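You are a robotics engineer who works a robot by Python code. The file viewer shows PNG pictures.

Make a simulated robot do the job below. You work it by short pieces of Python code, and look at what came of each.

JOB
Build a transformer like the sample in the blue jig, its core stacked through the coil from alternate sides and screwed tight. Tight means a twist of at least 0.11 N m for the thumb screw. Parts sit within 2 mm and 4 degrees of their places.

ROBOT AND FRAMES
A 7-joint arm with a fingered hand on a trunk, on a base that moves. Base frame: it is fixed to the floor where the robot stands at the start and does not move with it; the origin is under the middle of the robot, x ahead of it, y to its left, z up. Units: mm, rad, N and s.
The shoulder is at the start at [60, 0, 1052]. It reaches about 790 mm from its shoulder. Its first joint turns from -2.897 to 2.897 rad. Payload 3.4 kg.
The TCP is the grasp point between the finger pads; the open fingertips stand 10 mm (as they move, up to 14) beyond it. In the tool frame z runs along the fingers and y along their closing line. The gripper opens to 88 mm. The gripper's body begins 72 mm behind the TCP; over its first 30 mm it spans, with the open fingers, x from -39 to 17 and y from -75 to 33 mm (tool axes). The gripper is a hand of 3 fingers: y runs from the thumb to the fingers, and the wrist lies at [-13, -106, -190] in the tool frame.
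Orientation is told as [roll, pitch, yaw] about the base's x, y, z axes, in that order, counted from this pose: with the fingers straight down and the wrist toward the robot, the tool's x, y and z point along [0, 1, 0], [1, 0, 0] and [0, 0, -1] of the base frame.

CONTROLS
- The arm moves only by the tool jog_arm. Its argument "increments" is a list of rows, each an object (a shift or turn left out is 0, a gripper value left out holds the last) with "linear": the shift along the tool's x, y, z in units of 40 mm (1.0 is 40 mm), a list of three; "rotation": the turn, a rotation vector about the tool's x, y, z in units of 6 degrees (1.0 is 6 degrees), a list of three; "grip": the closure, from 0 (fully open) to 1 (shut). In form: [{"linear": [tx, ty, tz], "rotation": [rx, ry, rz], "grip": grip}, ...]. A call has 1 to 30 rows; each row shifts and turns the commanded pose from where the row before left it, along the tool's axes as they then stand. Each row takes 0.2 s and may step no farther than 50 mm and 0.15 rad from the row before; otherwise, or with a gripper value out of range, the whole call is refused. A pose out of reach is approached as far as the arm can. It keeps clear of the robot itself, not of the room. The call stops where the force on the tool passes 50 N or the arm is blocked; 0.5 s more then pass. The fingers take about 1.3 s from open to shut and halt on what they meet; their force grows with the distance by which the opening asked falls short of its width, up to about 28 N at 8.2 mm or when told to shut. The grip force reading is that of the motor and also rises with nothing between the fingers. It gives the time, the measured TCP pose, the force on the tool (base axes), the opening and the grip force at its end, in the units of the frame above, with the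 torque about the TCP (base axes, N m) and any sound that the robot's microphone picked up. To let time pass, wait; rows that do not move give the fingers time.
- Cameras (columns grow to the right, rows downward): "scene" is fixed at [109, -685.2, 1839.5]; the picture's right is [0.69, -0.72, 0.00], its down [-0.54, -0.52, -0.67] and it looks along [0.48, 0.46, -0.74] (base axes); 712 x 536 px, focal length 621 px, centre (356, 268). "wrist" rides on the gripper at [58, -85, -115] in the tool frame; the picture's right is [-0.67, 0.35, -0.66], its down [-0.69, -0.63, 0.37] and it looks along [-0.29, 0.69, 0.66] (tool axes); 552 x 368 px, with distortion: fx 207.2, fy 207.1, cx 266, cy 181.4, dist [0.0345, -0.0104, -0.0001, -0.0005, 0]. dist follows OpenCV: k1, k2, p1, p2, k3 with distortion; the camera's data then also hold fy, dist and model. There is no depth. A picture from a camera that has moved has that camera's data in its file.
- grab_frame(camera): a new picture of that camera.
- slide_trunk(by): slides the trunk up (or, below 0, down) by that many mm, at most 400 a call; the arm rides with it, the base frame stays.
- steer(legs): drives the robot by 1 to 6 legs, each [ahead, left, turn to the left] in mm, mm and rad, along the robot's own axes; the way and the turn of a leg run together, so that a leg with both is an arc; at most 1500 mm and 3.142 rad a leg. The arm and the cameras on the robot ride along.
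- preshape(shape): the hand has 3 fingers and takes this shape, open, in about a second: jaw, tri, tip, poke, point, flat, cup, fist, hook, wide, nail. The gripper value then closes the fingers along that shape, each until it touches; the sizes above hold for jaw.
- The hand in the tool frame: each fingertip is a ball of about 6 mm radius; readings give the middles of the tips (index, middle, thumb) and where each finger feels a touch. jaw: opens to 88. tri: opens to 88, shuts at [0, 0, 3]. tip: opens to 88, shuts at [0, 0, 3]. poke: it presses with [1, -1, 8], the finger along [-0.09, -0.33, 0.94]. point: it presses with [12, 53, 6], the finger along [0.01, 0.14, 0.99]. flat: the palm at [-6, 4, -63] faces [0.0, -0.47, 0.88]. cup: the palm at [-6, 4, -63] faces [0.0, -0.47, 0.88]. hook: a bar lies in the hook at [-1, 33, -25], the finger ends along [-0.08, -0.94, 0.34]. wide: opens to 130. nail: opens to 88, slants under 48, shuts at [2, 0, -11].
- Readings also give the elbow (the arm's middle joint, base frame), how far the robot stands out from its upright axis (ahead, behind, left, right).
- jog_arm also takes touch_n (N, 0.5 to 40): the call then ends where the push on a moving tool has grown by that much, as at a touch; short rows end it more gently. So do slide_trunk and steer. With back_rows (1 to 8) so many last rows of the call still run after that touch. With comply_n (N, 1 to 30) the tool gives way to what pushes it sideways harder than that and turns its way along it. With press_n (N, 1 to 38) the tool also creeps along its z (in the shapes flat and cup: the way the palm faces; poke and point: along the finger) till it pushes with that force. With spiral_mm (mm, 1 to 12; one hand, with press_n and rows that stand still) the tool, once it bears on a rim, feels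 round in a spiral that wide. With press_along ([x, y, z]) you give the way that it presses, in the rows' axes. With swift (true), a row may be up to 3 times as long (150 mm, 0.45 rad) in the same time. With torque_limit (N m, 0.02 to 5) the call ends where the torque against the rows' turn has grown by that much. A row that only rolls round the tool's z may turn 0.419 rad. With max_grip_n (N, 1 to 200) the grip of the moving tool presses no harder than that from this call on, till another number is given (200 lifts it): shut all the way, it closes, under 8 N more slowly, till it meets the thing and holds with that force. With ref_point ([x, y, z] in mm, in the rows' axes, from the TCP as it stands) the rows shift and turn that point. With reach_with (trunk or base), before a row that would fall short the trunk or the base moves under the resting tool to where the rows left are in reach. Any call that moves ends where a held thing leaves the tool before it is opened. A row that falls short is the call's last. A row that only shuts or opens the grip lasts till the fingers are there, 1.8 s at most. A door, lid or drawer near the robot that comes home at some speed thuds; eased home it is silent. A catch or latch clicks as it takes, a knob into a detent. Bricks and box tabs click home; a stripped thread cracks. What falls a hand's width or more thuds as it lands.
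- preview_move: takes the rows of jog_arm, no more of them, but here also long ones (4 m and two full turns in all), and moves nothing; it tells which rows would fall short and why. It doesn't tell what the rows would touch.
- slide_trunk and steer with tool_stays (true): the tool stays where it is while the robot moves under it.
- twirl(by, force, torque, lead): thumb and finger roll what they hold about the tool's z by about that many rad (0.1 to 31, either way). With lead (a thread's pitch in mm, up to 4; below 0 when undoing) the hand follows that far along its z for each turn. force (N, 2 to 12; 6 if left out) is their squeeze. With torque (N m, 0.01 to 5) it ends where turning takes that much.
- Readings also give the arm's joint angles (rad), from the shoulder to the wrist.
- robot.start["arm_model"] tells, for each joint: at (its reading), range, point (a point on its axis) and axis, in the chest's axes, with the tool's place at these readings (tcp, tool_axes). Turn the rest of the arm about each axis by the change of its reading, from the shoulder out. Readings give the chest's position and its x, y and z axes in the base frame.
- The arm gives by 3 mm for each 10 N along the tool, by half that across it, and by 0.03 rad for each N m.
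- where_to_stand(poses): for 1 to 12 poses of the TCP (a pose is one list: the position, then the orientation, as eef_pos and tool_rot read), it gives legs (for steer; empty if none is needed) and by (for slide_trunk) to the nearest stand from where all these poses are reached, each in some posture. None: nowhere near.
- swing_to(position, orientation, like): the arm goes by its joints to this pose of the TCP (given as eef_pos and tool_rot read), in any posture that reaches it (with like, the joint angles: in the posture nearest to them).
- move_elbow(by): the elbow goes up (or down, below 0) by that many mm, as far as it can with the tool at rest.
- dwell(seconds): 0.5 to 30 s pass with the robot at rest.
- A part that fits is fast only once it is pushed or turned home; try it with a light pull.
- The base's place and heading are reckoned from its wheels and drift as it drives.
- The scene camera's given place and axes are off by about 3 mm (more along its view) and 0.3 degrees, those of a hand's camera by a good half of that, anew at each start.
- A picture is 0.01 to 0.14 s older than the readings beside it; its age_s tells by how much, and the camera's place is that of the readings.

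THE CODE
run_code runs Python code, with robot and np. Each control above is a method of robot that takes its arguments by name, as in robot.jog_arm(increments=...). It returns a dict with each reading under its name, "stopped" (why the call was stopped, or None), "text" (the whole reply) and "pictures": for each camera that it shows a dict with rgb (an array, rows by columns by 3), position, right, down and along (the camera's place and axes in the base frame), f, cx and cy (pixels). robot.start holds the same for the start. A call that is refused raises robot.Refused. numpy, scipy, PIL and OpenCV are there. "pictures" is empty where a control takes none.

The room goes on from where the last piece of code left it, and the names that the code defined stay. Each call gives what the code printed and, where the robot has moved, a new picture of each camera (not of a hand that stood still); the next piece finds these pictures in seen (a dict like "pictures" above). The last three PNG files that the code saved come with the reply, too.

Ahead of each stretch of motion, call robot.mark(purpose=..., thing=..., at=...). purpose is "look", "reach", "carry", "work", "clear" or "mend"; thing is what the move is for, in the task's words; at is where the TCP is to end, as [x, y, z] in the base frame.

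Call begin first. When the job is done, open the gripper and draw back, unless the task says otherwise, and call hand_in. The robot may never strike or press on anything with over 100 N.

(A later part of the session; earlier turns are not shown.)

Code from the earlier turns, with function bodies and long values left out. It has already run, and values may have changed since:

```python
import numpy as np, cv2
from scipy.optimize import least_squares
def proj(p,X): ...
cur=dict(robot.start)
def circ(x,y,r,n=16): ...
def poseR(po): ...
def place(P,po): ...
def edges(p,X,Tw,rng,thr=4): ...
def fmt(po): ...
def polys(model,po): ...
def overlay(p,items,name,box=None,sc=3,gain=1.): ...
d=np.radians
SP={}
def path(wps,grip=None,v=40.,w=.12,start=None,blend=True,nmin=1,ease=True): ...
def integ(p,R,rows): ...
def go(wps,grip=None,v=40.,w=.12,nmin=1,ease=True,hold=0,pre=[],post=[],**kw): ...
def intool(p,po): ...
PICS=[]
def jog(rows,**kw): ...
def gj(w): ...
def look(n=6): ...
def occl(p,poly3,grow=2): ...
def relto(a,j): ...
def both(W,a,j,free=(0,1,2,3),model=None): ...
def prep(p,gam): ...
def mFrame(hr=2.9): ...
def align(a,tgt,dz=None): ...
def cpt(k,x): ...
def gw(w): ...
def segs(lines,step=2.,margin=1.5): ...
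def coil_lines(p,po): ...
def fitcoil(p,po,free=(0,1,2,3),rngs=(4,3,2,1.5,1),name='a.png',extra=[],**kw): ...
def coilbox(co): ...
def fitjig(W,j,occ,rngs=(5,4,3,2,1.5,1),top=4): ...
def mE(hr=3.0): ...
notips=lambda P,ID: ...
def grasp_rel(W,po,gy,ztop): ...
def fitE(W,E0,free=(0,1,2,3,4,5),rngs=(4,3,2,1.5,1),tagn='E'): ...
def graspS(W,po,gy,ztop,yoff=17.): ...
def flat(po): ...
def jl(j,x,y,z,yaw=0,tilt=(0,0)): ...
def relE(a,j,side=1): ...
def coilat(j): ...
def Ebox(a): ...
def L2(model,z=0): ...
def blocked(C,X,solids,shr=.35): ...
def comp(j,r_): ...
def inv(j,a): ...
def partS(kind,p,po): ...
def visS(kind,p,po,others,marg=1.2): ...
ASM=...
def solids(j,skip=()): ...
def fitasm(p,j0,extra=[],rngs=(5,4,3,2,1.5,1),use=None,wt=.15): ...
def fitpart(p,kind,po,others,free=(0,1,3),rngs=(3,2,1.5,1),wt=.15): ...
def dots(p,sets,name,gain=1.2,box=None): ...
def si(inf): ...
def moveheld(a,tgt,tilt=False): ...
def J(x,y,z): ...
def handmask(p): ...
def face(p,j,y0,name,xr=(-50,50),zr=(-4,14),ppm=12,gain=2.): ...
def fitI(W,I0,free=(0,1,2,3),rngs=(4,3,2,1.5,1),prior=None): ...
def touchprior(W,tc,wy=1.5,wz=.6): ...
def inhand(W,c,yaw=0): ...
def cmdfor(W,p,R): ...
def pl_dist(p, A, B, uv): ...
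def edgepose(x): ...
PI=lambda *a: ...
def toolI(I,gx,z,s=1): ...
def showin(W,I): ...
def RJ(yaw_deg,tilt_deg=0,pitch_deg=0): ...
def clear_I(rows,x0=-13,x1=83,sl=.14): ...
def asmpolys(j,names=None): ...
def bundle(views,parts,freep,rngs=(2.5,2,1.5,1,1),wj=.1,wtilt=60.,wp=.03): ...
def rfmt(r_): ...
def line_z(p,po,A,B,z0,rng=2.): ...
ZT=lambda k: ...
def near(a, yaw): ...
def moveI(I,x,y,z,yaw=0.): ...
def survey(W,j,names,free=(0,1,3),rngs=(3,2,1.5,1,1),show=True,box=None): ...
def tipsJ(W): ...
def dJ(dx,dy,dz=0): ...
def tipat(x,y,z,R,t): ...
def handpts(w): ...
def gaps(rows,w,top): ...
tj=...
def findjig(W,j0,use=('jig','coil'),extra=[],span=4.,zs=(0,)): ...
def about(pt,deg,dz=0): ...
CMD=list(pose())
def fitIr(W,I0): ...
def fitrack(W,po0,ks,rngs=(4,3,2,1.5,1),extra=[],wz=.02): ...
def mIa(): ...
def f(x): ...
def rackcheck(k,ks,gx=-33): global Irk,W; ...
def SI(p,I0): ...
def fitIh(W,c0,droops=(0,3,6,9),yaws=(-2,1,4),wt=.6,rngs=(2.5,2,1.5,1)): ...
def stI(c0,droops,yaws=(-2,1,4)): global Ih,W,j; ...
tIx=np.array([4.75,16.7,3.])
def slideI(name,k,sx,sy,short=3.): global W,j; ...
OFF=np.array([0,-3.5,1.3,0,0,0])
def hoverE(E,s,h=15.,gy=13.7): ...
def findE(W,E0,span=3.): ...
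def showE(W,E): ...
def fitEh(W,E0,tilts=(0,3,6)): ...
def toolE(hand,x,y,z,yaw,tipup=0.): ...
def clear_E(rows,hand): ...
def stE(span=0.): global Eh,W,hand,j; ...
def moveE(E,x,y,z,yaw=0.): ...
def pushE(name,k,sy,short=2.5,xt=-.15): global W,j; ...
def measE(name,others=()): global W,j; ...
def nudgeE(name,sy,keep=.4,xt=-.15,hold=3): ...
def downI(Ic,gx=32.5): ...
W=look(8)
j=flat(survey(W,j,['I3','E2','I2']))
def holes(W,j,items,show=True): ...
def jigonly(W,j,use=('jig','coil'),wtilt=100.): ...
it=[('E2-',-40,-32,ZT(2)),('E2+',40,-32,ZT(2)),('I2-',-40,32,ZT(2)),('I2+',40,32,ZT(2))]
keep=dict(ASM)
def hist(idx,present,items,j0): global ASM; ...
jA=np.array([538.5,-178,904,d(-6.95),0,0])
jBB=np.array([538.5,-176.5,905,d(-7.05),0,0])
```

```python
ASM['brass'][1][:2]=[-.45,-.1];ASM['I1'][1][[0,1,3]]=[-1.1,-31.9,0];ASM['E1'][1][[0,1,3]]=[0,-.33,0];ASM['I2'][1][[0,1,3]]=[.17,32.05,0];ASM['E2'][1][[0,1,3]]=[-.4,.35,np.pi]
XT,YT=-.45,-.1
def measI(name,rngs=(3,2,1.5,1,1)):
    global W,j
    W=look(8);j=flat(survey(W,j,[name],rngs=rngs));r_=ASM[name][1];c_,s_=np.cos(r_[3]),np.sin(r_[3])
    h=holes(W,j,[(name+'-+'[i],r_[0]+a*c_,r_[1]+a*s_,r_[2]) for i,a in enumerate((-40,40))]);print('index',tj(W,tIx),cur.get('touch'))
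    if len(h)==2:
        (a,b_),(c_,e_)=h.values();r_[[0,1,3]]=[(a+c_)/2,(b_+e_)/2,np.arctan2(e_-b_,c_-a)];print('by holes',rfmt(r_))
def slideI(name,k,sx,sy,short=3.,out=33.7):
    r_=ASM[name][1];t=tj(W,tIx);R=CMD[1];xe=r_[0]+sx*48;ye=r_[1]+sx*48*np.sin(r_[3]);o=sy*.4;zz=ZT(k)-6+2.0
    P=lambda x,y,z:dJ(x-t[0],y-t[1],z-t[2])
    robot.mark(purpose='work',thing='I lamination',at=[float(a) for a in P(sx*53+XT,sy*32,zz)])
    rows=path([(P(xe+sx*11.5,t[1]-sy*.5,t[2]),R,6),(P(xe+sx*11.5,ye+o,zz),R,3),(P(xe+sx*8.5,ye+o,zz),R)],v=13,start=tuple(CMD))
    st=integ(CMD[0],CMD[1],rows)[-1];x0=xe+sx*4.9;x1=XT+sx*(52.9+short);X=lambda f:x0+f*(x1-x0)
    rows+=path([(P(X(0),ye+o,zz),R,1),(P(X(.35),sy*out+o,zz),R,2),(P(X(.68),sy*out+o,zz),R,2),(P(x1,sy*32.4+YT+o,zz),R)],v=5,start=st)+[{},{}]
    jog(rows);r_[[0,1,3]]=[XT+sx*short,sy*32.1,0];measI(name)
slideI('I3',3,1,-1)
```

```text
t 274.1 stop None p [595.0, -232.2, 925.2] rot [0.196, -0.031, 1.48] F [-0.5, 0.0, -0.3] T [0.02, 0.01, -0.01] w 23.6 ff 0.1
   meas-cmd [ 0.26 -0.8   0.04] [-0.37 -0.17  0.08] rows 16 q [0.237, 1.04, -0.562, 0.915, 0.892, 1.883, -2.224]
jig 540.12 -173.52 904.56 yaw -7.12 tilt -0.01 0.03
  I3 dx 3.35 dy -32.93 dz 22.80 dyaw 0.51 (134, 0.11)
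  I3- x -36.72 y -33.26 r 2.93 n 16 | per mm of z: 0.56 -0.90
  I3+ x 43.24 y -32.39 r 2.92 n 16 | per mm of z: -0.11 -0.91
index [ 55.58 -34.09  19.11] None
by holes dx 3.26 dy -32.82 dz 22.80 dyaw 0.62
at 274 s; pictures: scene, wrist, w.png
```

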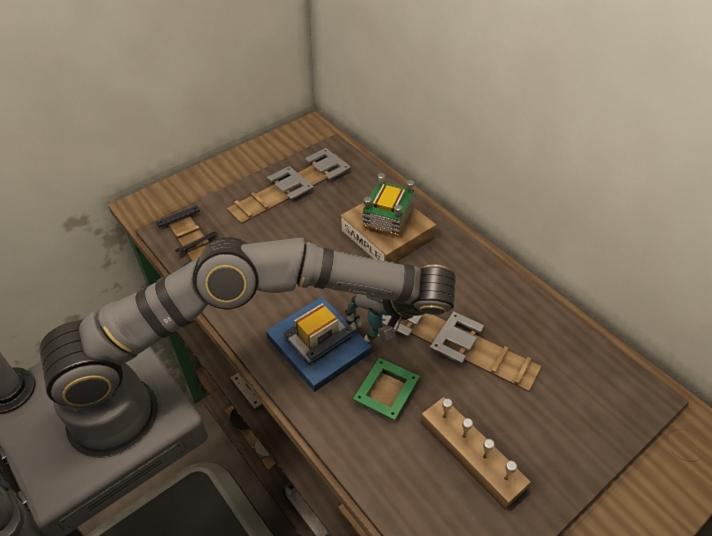

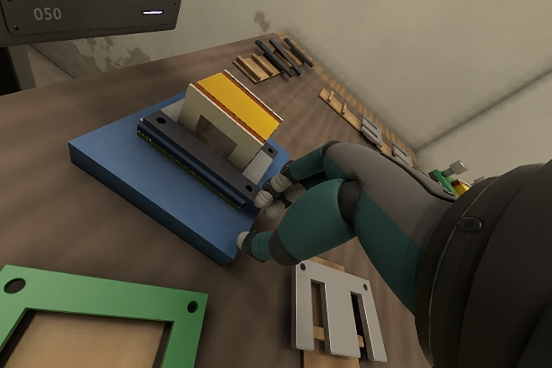

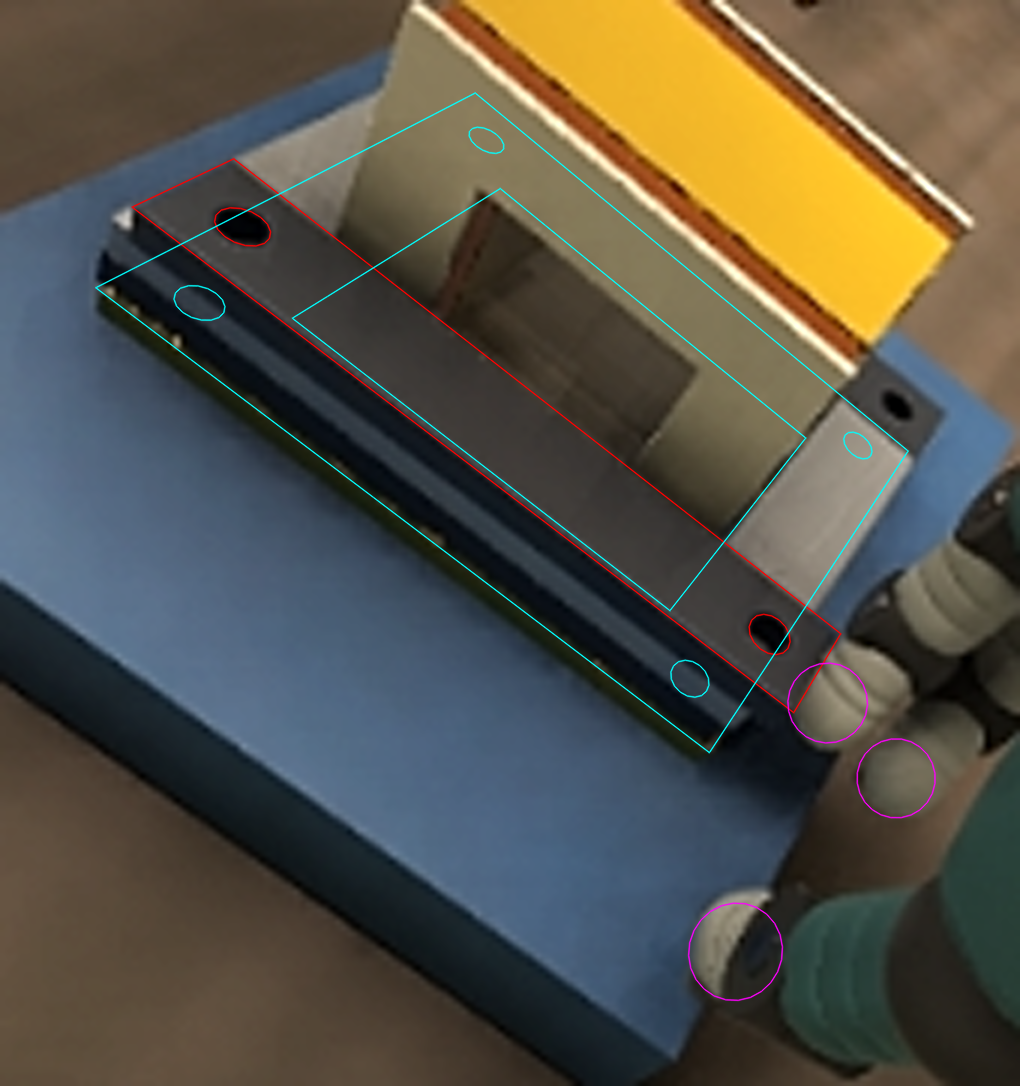

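```python
import inspect
measI('I3')
print(list(ASM))
from PIL import Image
Image.fromarray(W['rgb']).resize((1104,736),Image.LANCZOS).save('w.png')
```

```text
jig 540.12 -173.52 904.56 yaw -7.12 tilt -0.01 0.03
  I3 dx 3.34 dy -32.94 dz 22.80 dyaw 0.51 (134, 0.11)
  I3- x -36.72 y -33.25 r 2.93 n 16 | per mm of z: 0.56 -0.90
  I3+ x 43.25 y -32.39 r 2.92 n 16 | per mm of z: -0.11 -0.91
index [ 55.58 -34.08  19.11] None
by holes dx 3.26 dy -32.82 dz 22.80 dyaw 0.62
['jig', 'brass', 'coil', 'E1', 'I1', 'I2', 'E2', 'I3']
at 274 s; pictures: w.png
```

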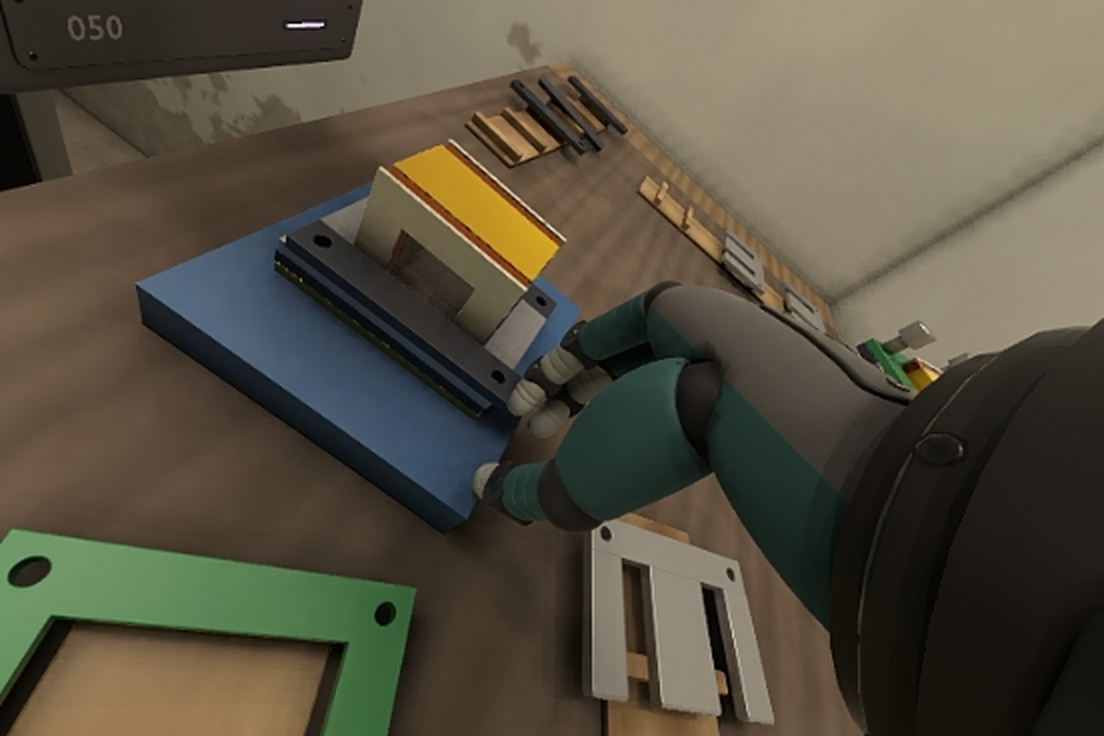

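```python
robot.mark(purpose='work',thing='I lamination',at=[float(a) for a in dJ(-3.6,-.2)])
go([(dJ(-3.6,-.2),CMD[1])],v=1.6,ease=False,hold=3)
ASM['I3'][1][0]=-.3
measI('I3')
```

```text
t 275.4 stop None p [591.9, -231.0, 925.1] rot [0.196, -0.031, 1.48] F [0.2, 0.2, -0.1] T [0.02, -0.02, 0.01] w 23.6 ff 0.1
   meas-cmd [ 0.75  0.15 -0.06] [-0.37 -0.17  0.08] rows 6 q [0.23, 1.023, -0.565, 0.948, 0.885, 1.874, -2.236]
jig 539.91 -174.25 904.31 yaw -7.01 tilt -0.04 0.04
  I3 dx -0.63 dy -32.93 dz 22.80 dyaw 0.74 (131, 0.11)
  I3- x -40.64 y -33.28 r 2.93 n 16 | per mm of z: 0.56 -0.89
  I3+ x 39.33 y -32.33 r 2.93 n 16 | per mm of z: -0.11 -0.90
index [ 52.01 -33.64  19.35] None
by holes dx -0.66 dy -32.80 dz 22.80 dyaw 0.68
at 275 s; pictures: scene, wrist, w.png
```

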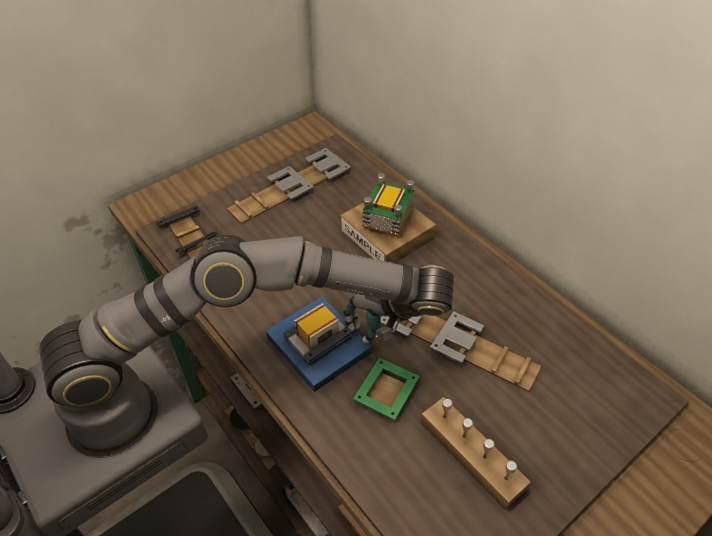

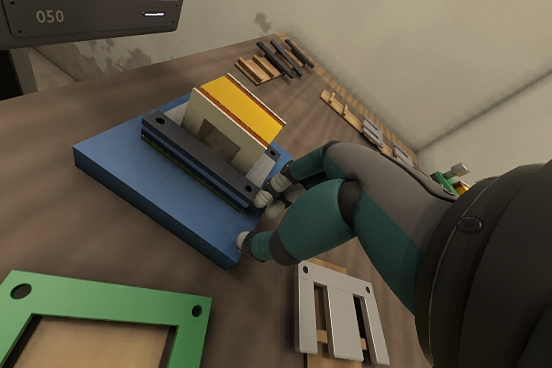

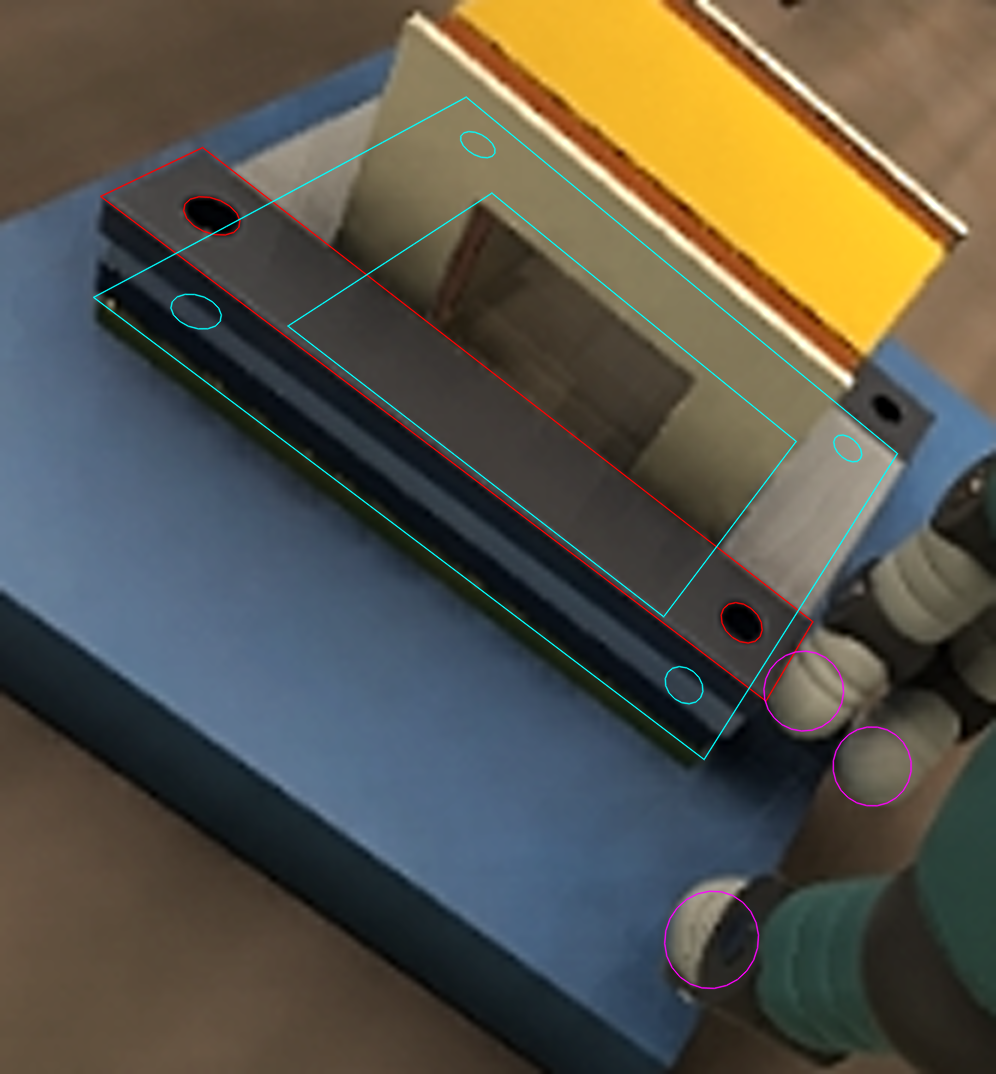

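```python
L0=(CMD[0]-j[:3])@poseR(j);print(L0)
R=RJ(-3.3);zt=ZT(3)-6+4.9
rows=path([(J(L0[0]+6,L0[1]-6,L0[2]+3),CMD[1],4),(J(45,-76,32),RJ(50,4),20),(J(2,-66,26),R,6),(J(.5,-54.5,zt),R)],grip=(gj(66),4),v=20,w=.14,start=tuple(CMD))
print(len(rows));gaps(rows,24,23);gaps(rows,66,23)
print(robot.preview_move(increments=rows)['text'][:600])
```

```text
[ 57.79568595 -50.21872832  20.84418695]
15
tcp xyz | gap to coil, stack, jig
[[ 62  60  56  53  49  45  40  35  30  24  18  12   6   1   1]
 [-56 -61 -64 -67 -70 -72 -73 -73 -72 -71 -70 -68 -67 -61 -55]
 [ 24  26  27  28  29  30  30  30  30  29  28  27  26  24  22]
 [ 20  22  23  25  26  27  28  28  28  28  28  28  29  25  18]
 [  4   4   5   7   9  10  11  12  13  13  14  15  16  11   4]
 [ 13  16  18  19  20  21  21  21  21  19  18  17  16  14  12]]
tcp xyz | gap to coil, stack, jig
[[ 62  60  56  53  49  45  40  35  30  24  18  12   6   1   1]
 [-56 -61 -64 -67 -70 -72 -73 -73 -72 -71 -70 -68 -67 -61 -55]
 [ 24  26  27  28  29  30  30  30  30  29  28  27  26  24  22]
 [ 20  23  25  27  29  30  32  32  32  32  32  31  32  25  18]
 [  4   6   8   9  11  11  11  10   9   9  10  12  15  11   5]
 [ 16  18  20  21  22  22  22  22  21  20  19  18  17  14  12]]
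every row is in reach
fingertips at the last pose, as now bent (base frame): [[553.0, -227.0, 922.0], [550.0, -241.0, 922.0], [517.0, -226.0, 922.0]]
at 275 s; pictures: scene, wrist
```

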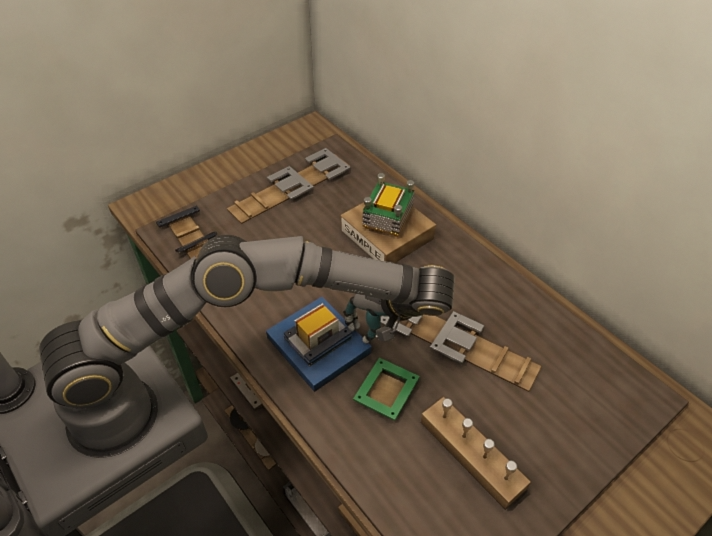

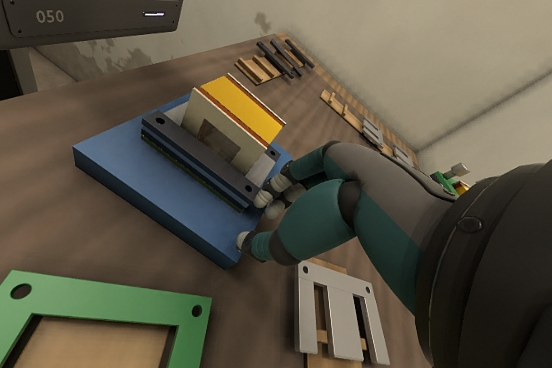

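```python
robot.mark(purpose='work',thing='I lamination',at=[float(a) for a in J(0,-48.3,zt)])
jog(rows+[{},{}])
W=look(8);j=flat(findjig(W,j,use=None,span=2.));print(tipsJ(W), ((W['tp']-j[:3])@poseR(j)).round(2))
h=holes(W,j,[('I3-',-40.6,-33.3,22.8),('I3+',39.3,-32.3,22.8)])
overlay(W,[asmpolys(j)],'w.png',gain=1.3)
```

```text
t 279.0 stop None p [536.1, -229.7, 924.3] rot [-0.002, -0.006, -0.177] F [-0.5, 0.6, 0.5] T [-0.01, 0.0, -0.02] w 66.3 ff 0.1
   meas-cmd [ 2.34 -1.29 -1.71] [-0.17 -0.32  0.17] rows 17 q [-0.328, 0.133, -0.911, 2.274, 1.161, 0.431, -1.494]
jig 539.95 -175.42 905.32 yaw -7.10 {'n': 575, 'med': 0.217, 'inl': 0.78}
[[ 38.8 -50.1  17.6]
 [ 38.8 -64.2  18. ]
 [-39.5 -51.5  17.4]] [  0.4  -53.34  20.69]
  I3- x -40.68 y -33.43 r 3.16 n 16 | per mm of z: -0.37 0.38
at 279 s; pictures: scene, wrist, w.png
```

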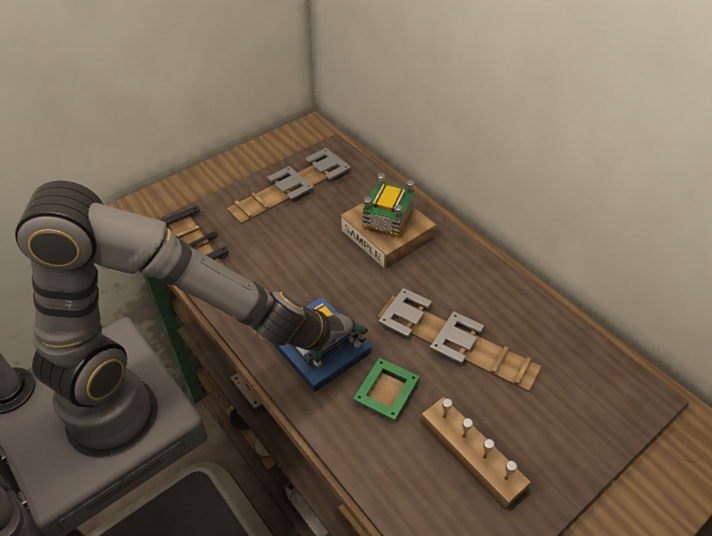

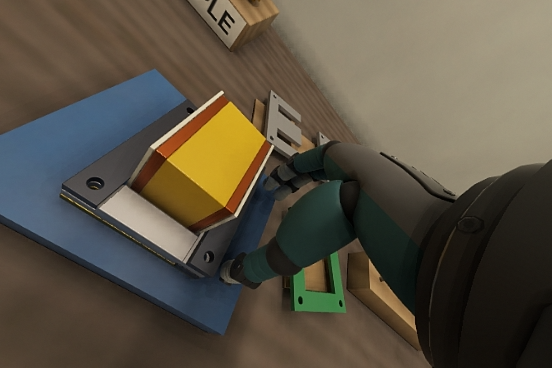

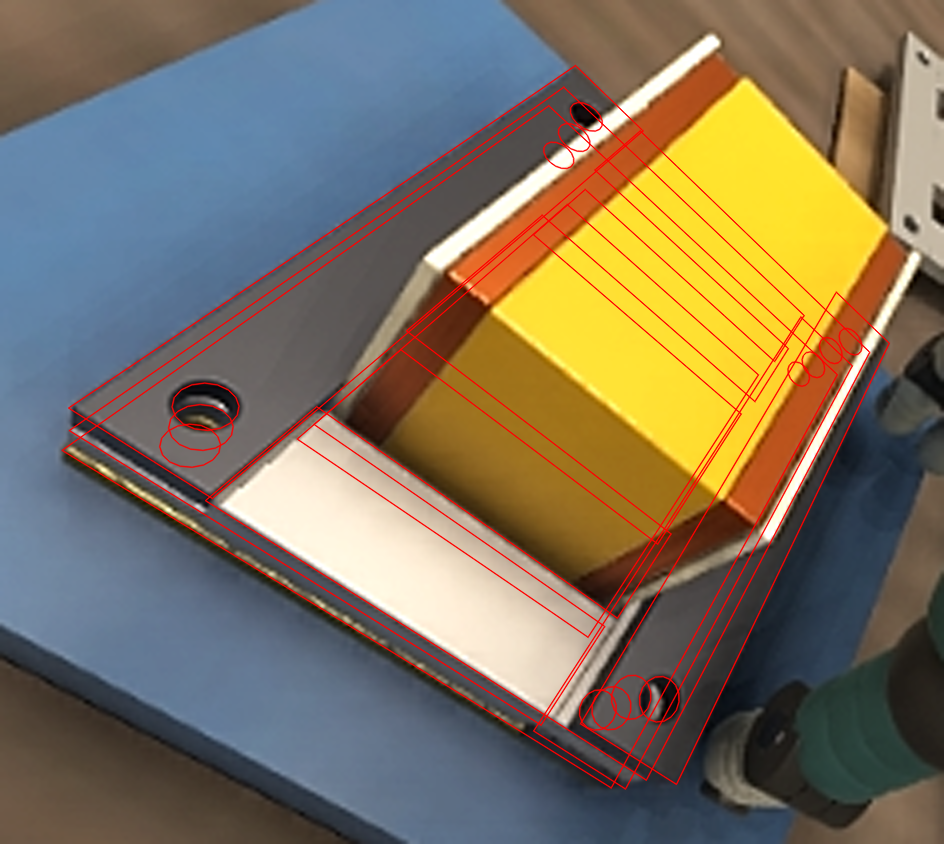

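```python
go([(dJ(0,1.5,1.5),CMD[1],1),(dJ(0,4.5,1.6),CMD[1])],v=1.8,ease=False,hold=3)
W=look(8);j=flat(findjig(W,j,use=None,span=1.));print(tipsJ(W), ((W['tp']-j[:3])@poseR(j)).round(2),cur.get('touch'))
h=holes(W,j,[('I3-',-40.6,-32.3,22.8),('I3+',39.3,-32.3,22.8),('I2-',-39.8,32.05,16.8)])
```

```text
t 280.2 stop None p [535.5, -224.6, 925.5] rot [0.0, -0.006, -0.177] F [-0.5, 0.2, -0.2] T [0.06, 0.01, 0.06] w 66.3 ff 0.0
   meas-cmd [ 1.19 -0.66 -2.11] [-0.06 -0.34  0.17] rows 6 q [-0.344, 0.115, -0.909, 2.281, 1.138, 0.415, -1.466]
jig 539.49 -175.76 905.80 yaw -7.11 {'n': 552, 'med': 0.216, 'inl': 0.78}
[[ 39.3 -45.1  18.7]
 [ 39.2 -59.2  19.1]
 [-39.1 -46.7  18.6]] [  0.83 -48.45  21.82] None
  I3- x -40.77 y -32.78 r 3.17 n 16 | per mm of z: -0.36 0.41
  I2- x -39.76 y 32.06 r 3.24 n 16 | per mm of z: -0.35 -0.15
at 280 s; pictures: scene, wrist
```

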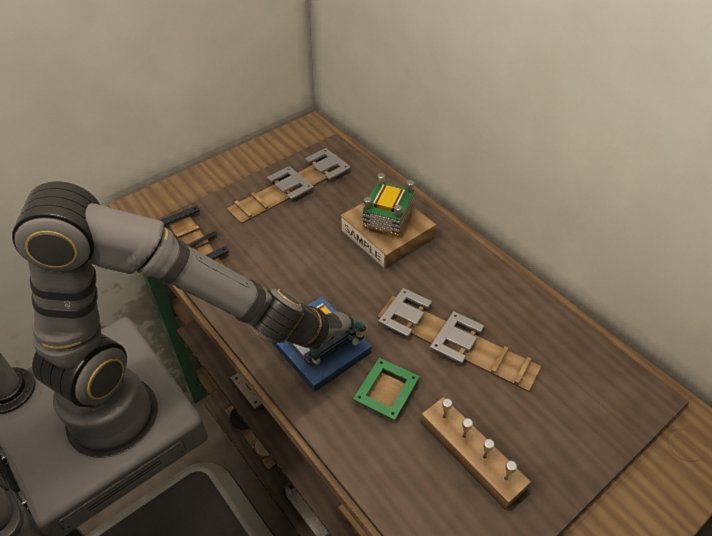

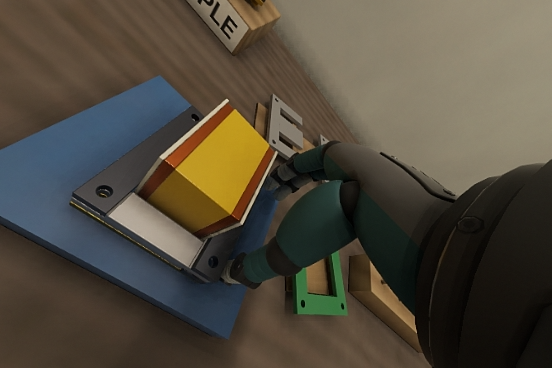

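```python
go([(dJ(0,.8,0),CMD[1])],v=1.8,ease=False,hold=3)
W=look(8);j=flat(findjig(W,j,use=None,span=1.));print(tipsJ(W), ((W['tp']-j[:3])@poseR(j)).round(2),cur.get('touch'))
h=holes(W,j,[('I3-',-40.6,-32.3,22.8),('I3+',39.3,-32.3,22.8),('I2-',-39.8,32.05,16.8)])
print(SP.keys() if isinstance(SP,dict) else SP, OFF)
```

```text
t 281.1 stop None p [536.3, -224.9, 927.4] rot [0.0, -0.006, -0.177] F [-0.4, -0.6, -0.2] T [-0.01, -0.01, -0.01] w 66.3 ff 0.1
   meas-cmd [ 1.89 -1.75 -0.21] [-0.06 -0.34  0.17] rows 4 q [-0.347, 0.115, -0.909, 2.283, 1.136, 0.412, -1.461]
jig 539.04 -175.82 905.72 yaw -7.09 {'n': 534, 'med': 0.21, 'inl': 0.77}
[[ 39.7 -44.2  18.8]
 [ 39.7 -58.4  19.2]
 [-38.7 -45.7  18.7]] [  1.25 -47.54  21.89] None
  I3- x -40.65 y -31.83 r 3.17 n 16 | per mm of z: -0.36 0.42
  I2- x -39.76 y 32.10 r 3.27 n 16 | per mm of z: -0.35 -0.14
dict_keys(['jig', 'brass', 'green', 'ER1', 'ER2', 'ER3', 'EL1', 'EL2', 'EL3', 'I1', 'I2', 'I3', 'I4', 'I5', 'I6']) [ 0.  -3.5  1.3  0.   0.   0. ]
at 281 s; pictures: scene, wrist
```

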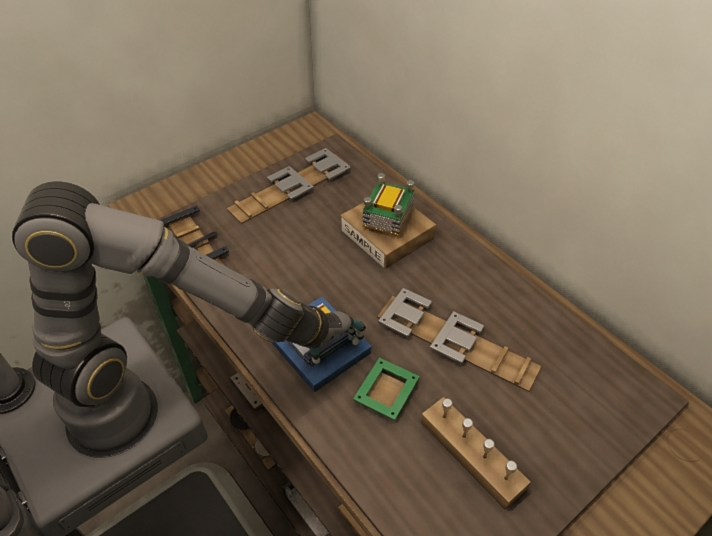

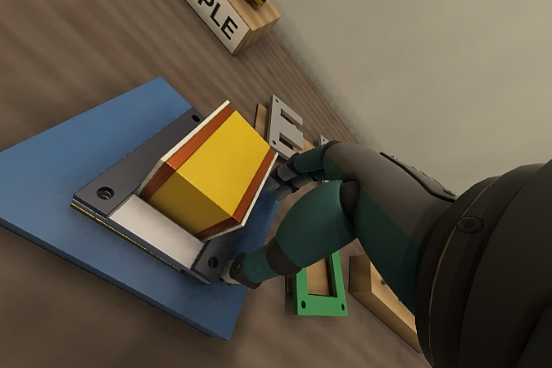

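```python
ASM['I3'][1][[0,1,3]]=[-.65,-31.8,0]
E=SP['ER2']+OFF;print(fmt(E),fmt(SP['green']))
p,R=hoverE(E,1,17)
robot.mark(purpose='reach',thing='E lamination',at=[float(a) for a in p-[0,0,15]])
rows=path([(dJ(0,-12,3),CMD[1],6),(J(60,-105,45),RJ(3),30),(p+[-25,15,18],R,20),(p,R)],v=35,start=tuple(CMD))
gaps(rows,66,23);print(robot.preview_move(increments=rows)['text'][:300])
jog(rows+[{},{}])
W=look(6);prep(W,1.);E=findE(W,E)
overlay(W,[polys(mE(),E)],'w.png',gain=1.2)
```

```text
726.99 -363.76 901.30 yaw 12.08 552.77 -330.91 900.00 yaw 14.64
tcp xyz | gap to coil, stack, jig
[[   7   33   61   93  126  159  192  212  221]
 [ -64  -84 -102 -112 -119 -126 -133 -141 -145]
 [  27   36   42   41   38   34   29   19   13]
 [  28   51   71   87  108  135  164  184  194]
 [  15   38   59   71   88  114  142  161  171]
 [  17   27   42   50   59   81  110  129  138]]
every row is in reach
fingertips at the last pose, as now bent (base frame): [[778.0, -334.0, 915.0], [782.0, -348.0, 915.0], [703.0, -355.0, 915.0]]
t 283.6 stop None p [742.7, -347.3, 919.2] rot [-0.002, 0.002, 0.211] F [-0.6, -0.4, 0.7] T [-0.01, 0.01, -0.01] w 66.3 ff 0.0
   meas-cmd [ 1.95 -0.49  0.9 ] [-0.14  0.09  0.01] rows 11 q [0.353, 1.239, -0.677, 0.543, 1.229, 1.162, -1.173]
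E 725.77 -363.16 900.10 yaw 11.98 {'n': 214, 'med': 0.078, 'inl': 0.97} grip point in tool [  0.88 -18.02  18.22]
at 284 s; pictures: scene, wrist, w.png
```

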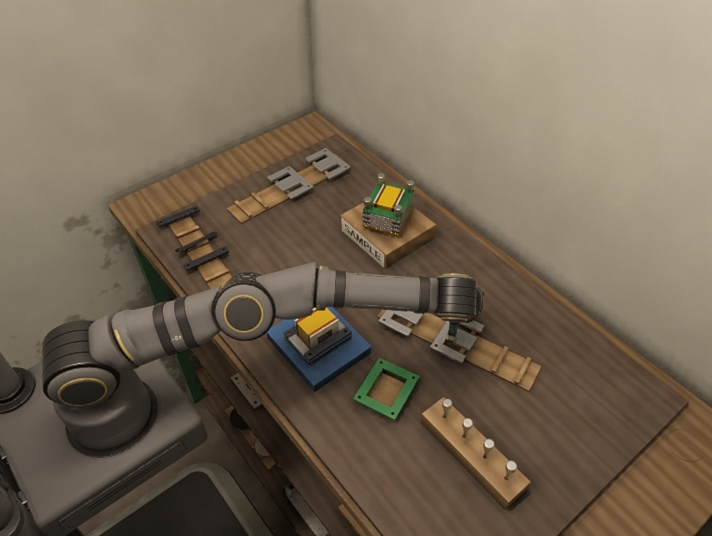

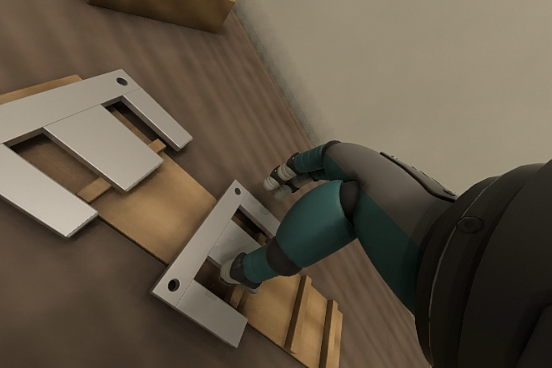

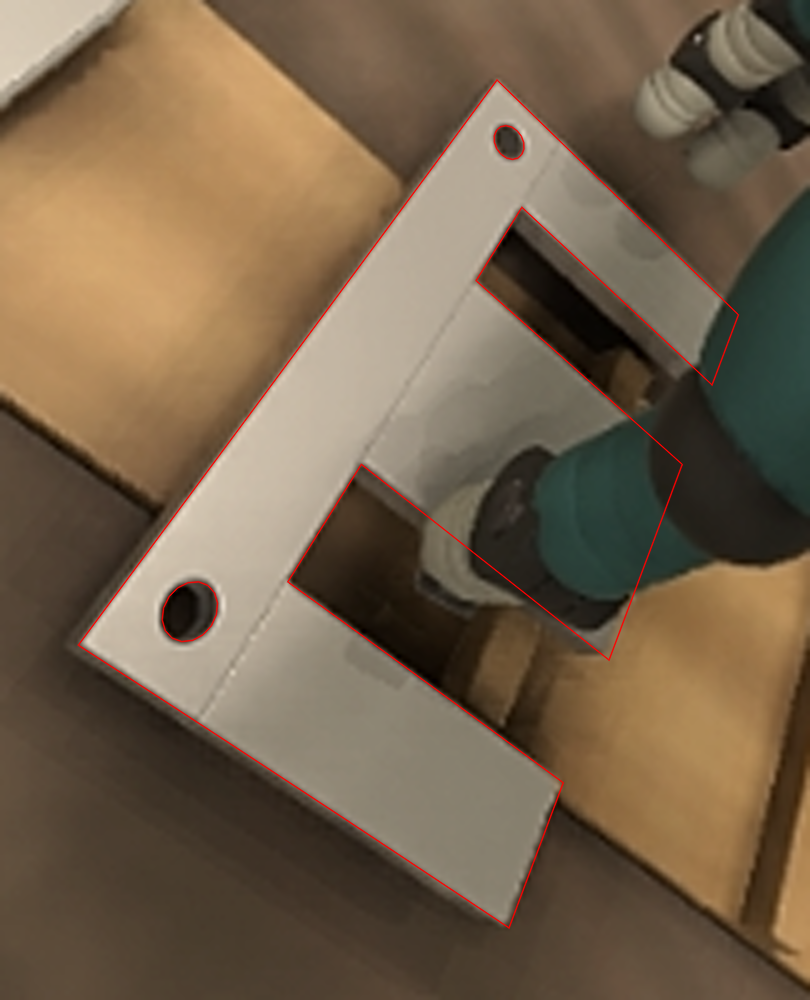

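```python
p,R=graspS(W,E,13.7,-1.5,yoff=16.5)
go([(p+[0,0,12],R,3),(p,R)],v=5,touch_n=4,hold=2)
W=look(6);prep(W,1.);E=findE(W,E,span=1.5)
overlay(W,[polys(mE(),E)],'w.png',gain=1.2)
```

```text
t 285.3 stop None p [740.8, -346.7, 897.2] rot [-0.002, 0.002, 0.211] F [-0.7, 0.2, -0.2] T [0.0, 0.0, 0.02] w 66.3 ff 0.0
   meas-cmd [ 1.72 -0.43 -1.38] [-0.14  0.09  0.14] rows 8 q [0.335, 1.236, -0.656, 0.623, 1.239, 1.117, -1.232]
E 726.40 -363.03 900.33 yaw 12.06 {'n': 180, 'med': 0.113, 'inl': 0.97} grip point in tool [ -0.02 -15.91  -1.73]
at 285 s; pictures: scene, wrist, w.png
```

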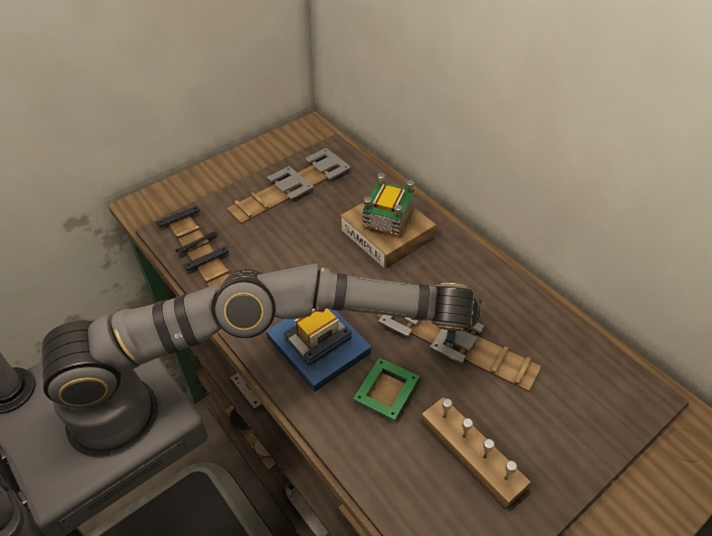

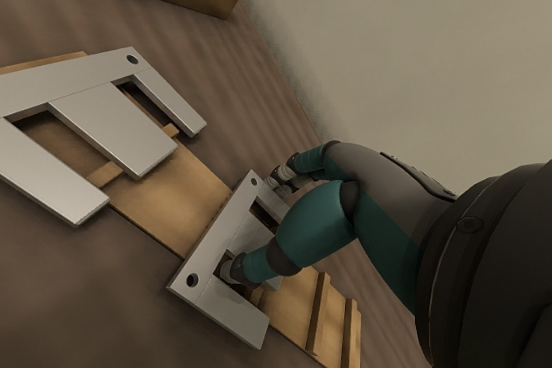

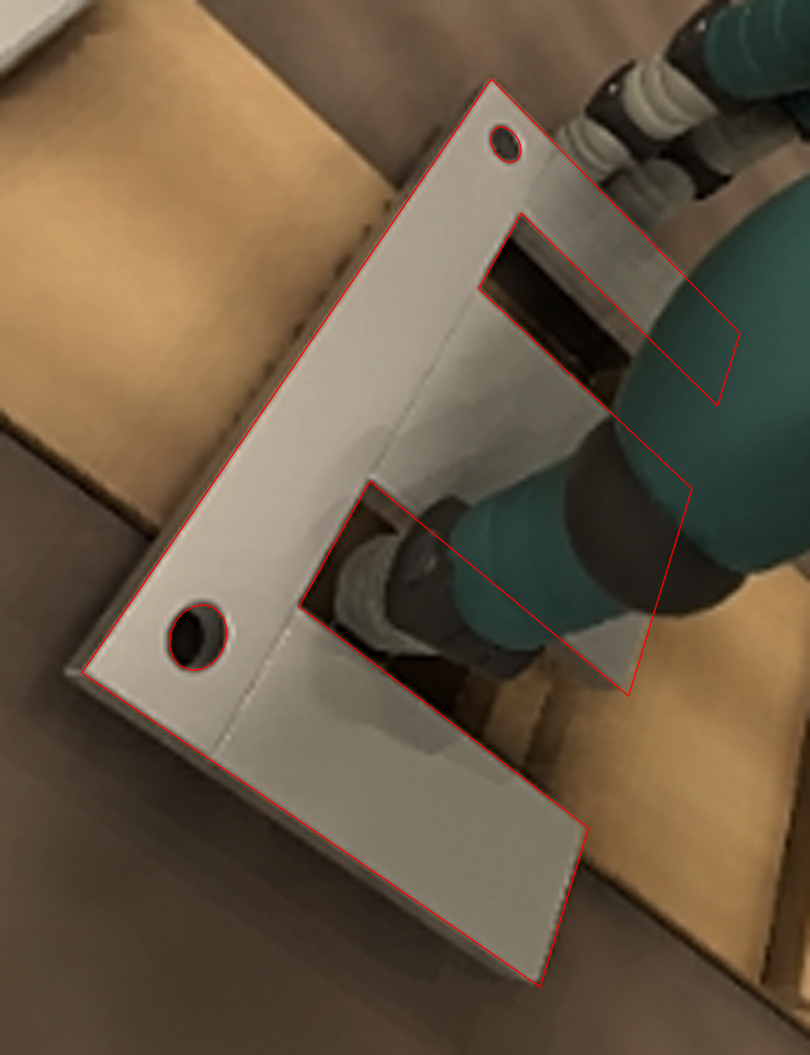

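```python
jog([{'grip':gj(62)},{'grip':gj(54)},{}])
robot.mark(purpose='carry',thing='E lamination',at=[float(a) for a in J(16,36,ZT(3)+5)])
go([(CMD[0]+[0,0,16],CMD[1])],v=6,hold=1)
W=look(6);prep(W,1.);Eh=fitEh(W,E+[0,0,16,0,0,0]);hand=intool(W,Eh);print(cur.get('touch'))
overlay(W,[polys(mE(),Eh)],'w.png',gain=1.2)
```

```text
t 287.0 stop None p [740.8, -346.7, 897.1] rot [-0.002, 0.002, 0.211] F [0.0, 0.0, -0.7] T [-0.02, -0.01, -0.07] w 58.7 ff 19.2
   meas-cmd [ 1.72 -0.43 -1.48] [-0.14  0.09  0.14] rows 3 q [0.335, 1.236, -0.656, 0.621, 1.237, 1.117, -1.232]
t 288.4 stop None p [739.8, -346.4, 914.6] rot [-0.002, 0.0, 0.211] F [-0.2, 0.0, -1.1] T [0.02, -0.07, 0.02] w 59.3 ff 18.7
   meas-cmd [ 0.72 -0.13  0.02] [-0.11 -0.02  0.14] rows 6 q [0.339, 1.213, -0.661, 0.611, 1.223, 1.141, -1.211]
E 725.60 -363.27 915.88 yaw 11.81 tilt 1.59 0.69 {'n': 182, 'med': 0.084, 'inl': 0.96}
grip point [ -0.11 -16.67  -1.72] tips down 1.8  thumb side down -0.4  yaw 0.3
[[4.3, 31.0, 2.8], [-8.6, 30.7, 2.7], [-0.3, -33.6, 3.1]]
at 288 s; pictures: scene, wrist, w.png
```

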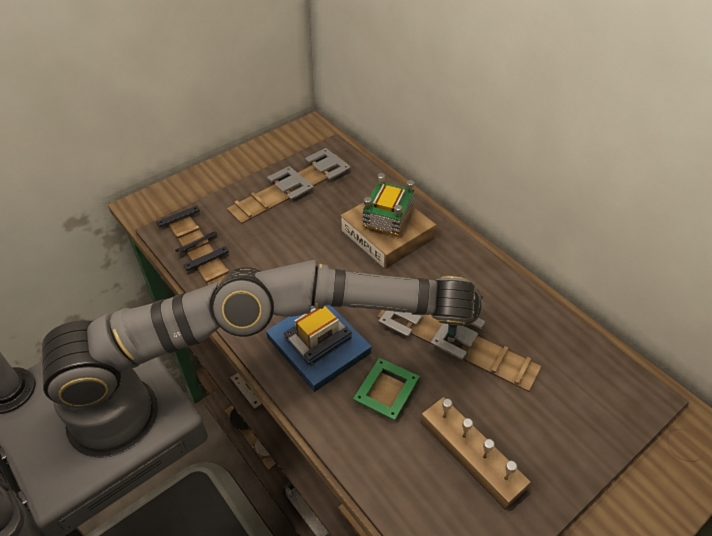

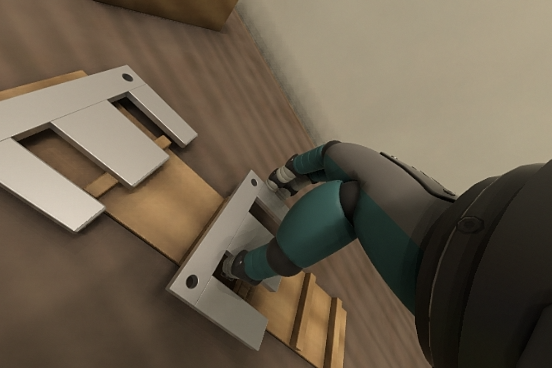

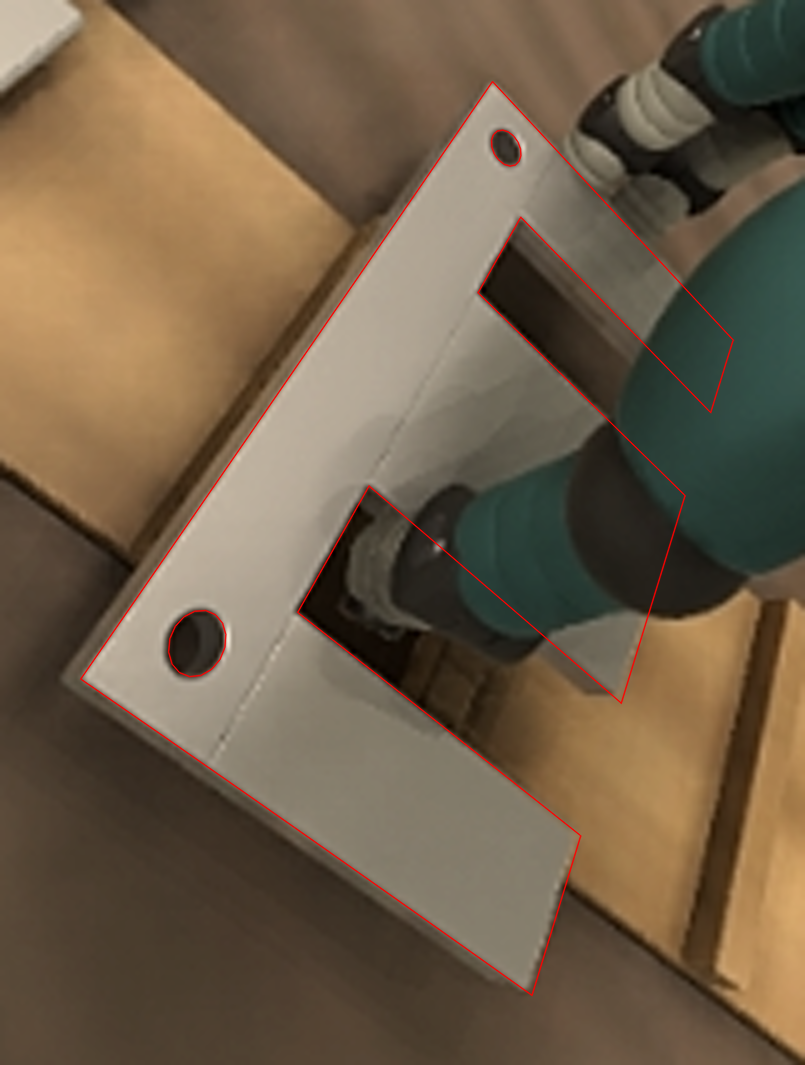

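```python
k=3;z=ZT(k)+9
rows=path([(*toolE(hand,125,-10,z,6),40),(*toolE(hand,95,74,z+2,0),35),(*toolE(hand,15,70,z+1,0),12),toolE(hand,0,58,z,0)],v=30,start=tuple(CMD))
clear_E(rows,hand);gaps(rows,59,23);print(robot.preview_move(increments=rows)['text'][:300])
```

```text
[[ 213  200  187  174  161  149  138  128  118   97   70   42   24   17]
 [-131 -107  -83  -59  -34  -10   15   41   66   84   86   84   78   72]
 [  11   14   18   21   25   28   30   31   32   32   32   31   31   30]
 [ 152  126  101   78   62   51   41   33   24   22   24   23   17   10]
 [   5    9   12   16   20   23   25   27   27   28   27   27   26   26]]
tcp xyz | gap to coil, stack, jig
[[ 213  200  187  174  161  149  138  128  118   97   70   42   24   17]
 [-131 -107  -83  -59  -34  -10   15   41   66   84   86   84   78   72]
 [  11   14   18   21   25   28   30   31   32   32   32   31   31   30]
 [ 179  153  128  105   85   71   60   52   55   57   53   52   45   39]
 [ 155  130  106   85   69   57   46   37   35   38   39   37   26   18]
 [ 124  101   82   69   57   47   38   31   26   23   23   22   21   20]]
every row is in reach
fingertips at the last pose, as now bent (base frame): [[599.0, -107.0, 932.0], [598.0, -120.0, 933.0], [528.0, -103.0, 932.0]]
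at 288 s; pictures: scene, wrist
```

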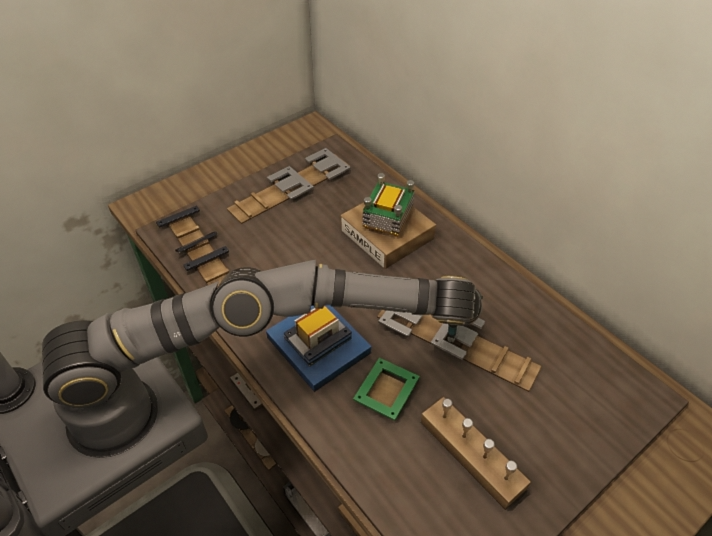

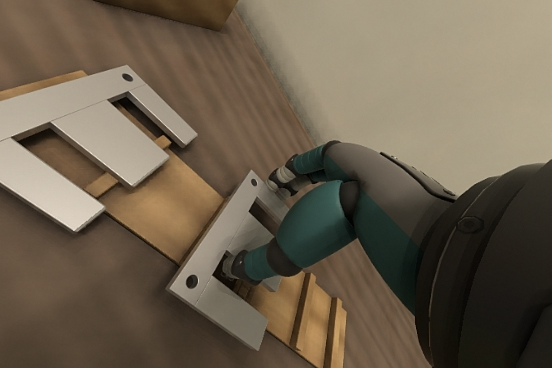

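```python
rows=path([(*toolE(hand,185,-120,z-2,15),20),(*toolE(hand,125,-10,z+2,6),40),(*toolE(hand,95,76,z+2,0),35),(*toolE(hand,15,72,z+1,0),12),toolE(hand,0,58,z,0)],v=30,start=tuple(CMD))
jog(rows+[{},{}])
stE(2.)
```

```text
t 292.3 stop None p [565.3, -106.9, 935.8] rot [-0.031, -0.007, -0.116] F [0.4, 0.5, -2.7] T [0.02, -0.04, 0.0] w 58.0 ff 15.6
   meas-cmd [ 0.84 -0.32 -0.11] [ 0.05 -0.03  0.15] rows 16 q [-1.787, 0.108, -1.939, 2.372, 0.798, 0.215, -0.869]
E 546.58 -118.59 937.52 yaw -6.46 tilt 0.34 -0.29 {'n': 181, 'med': 0.078, 'inl': 0.95}
grip point [ -0.36 -16.4   -1.8 ] tips down 2.2  thumb side down -0.1  yaw -0.2
jig 539.70 -175.23 905.30 yaw -7.17 {'n': 269, 'med': 0.141, 'inl': 0.87}
dx -0.24 dy 57.06 dz 32.22 dyaw 0.71 tilt 0.34 -0.29 
 tip undersides [-39.9  32.6  25.9] [ 0.1 33.1 26.1] [40.1 33.6 26.2] back [-0.7 97.1 26.5] thumb [-19.98  70.8   27.67]
at 292 s; pictures: scene, wrist, w.png
```

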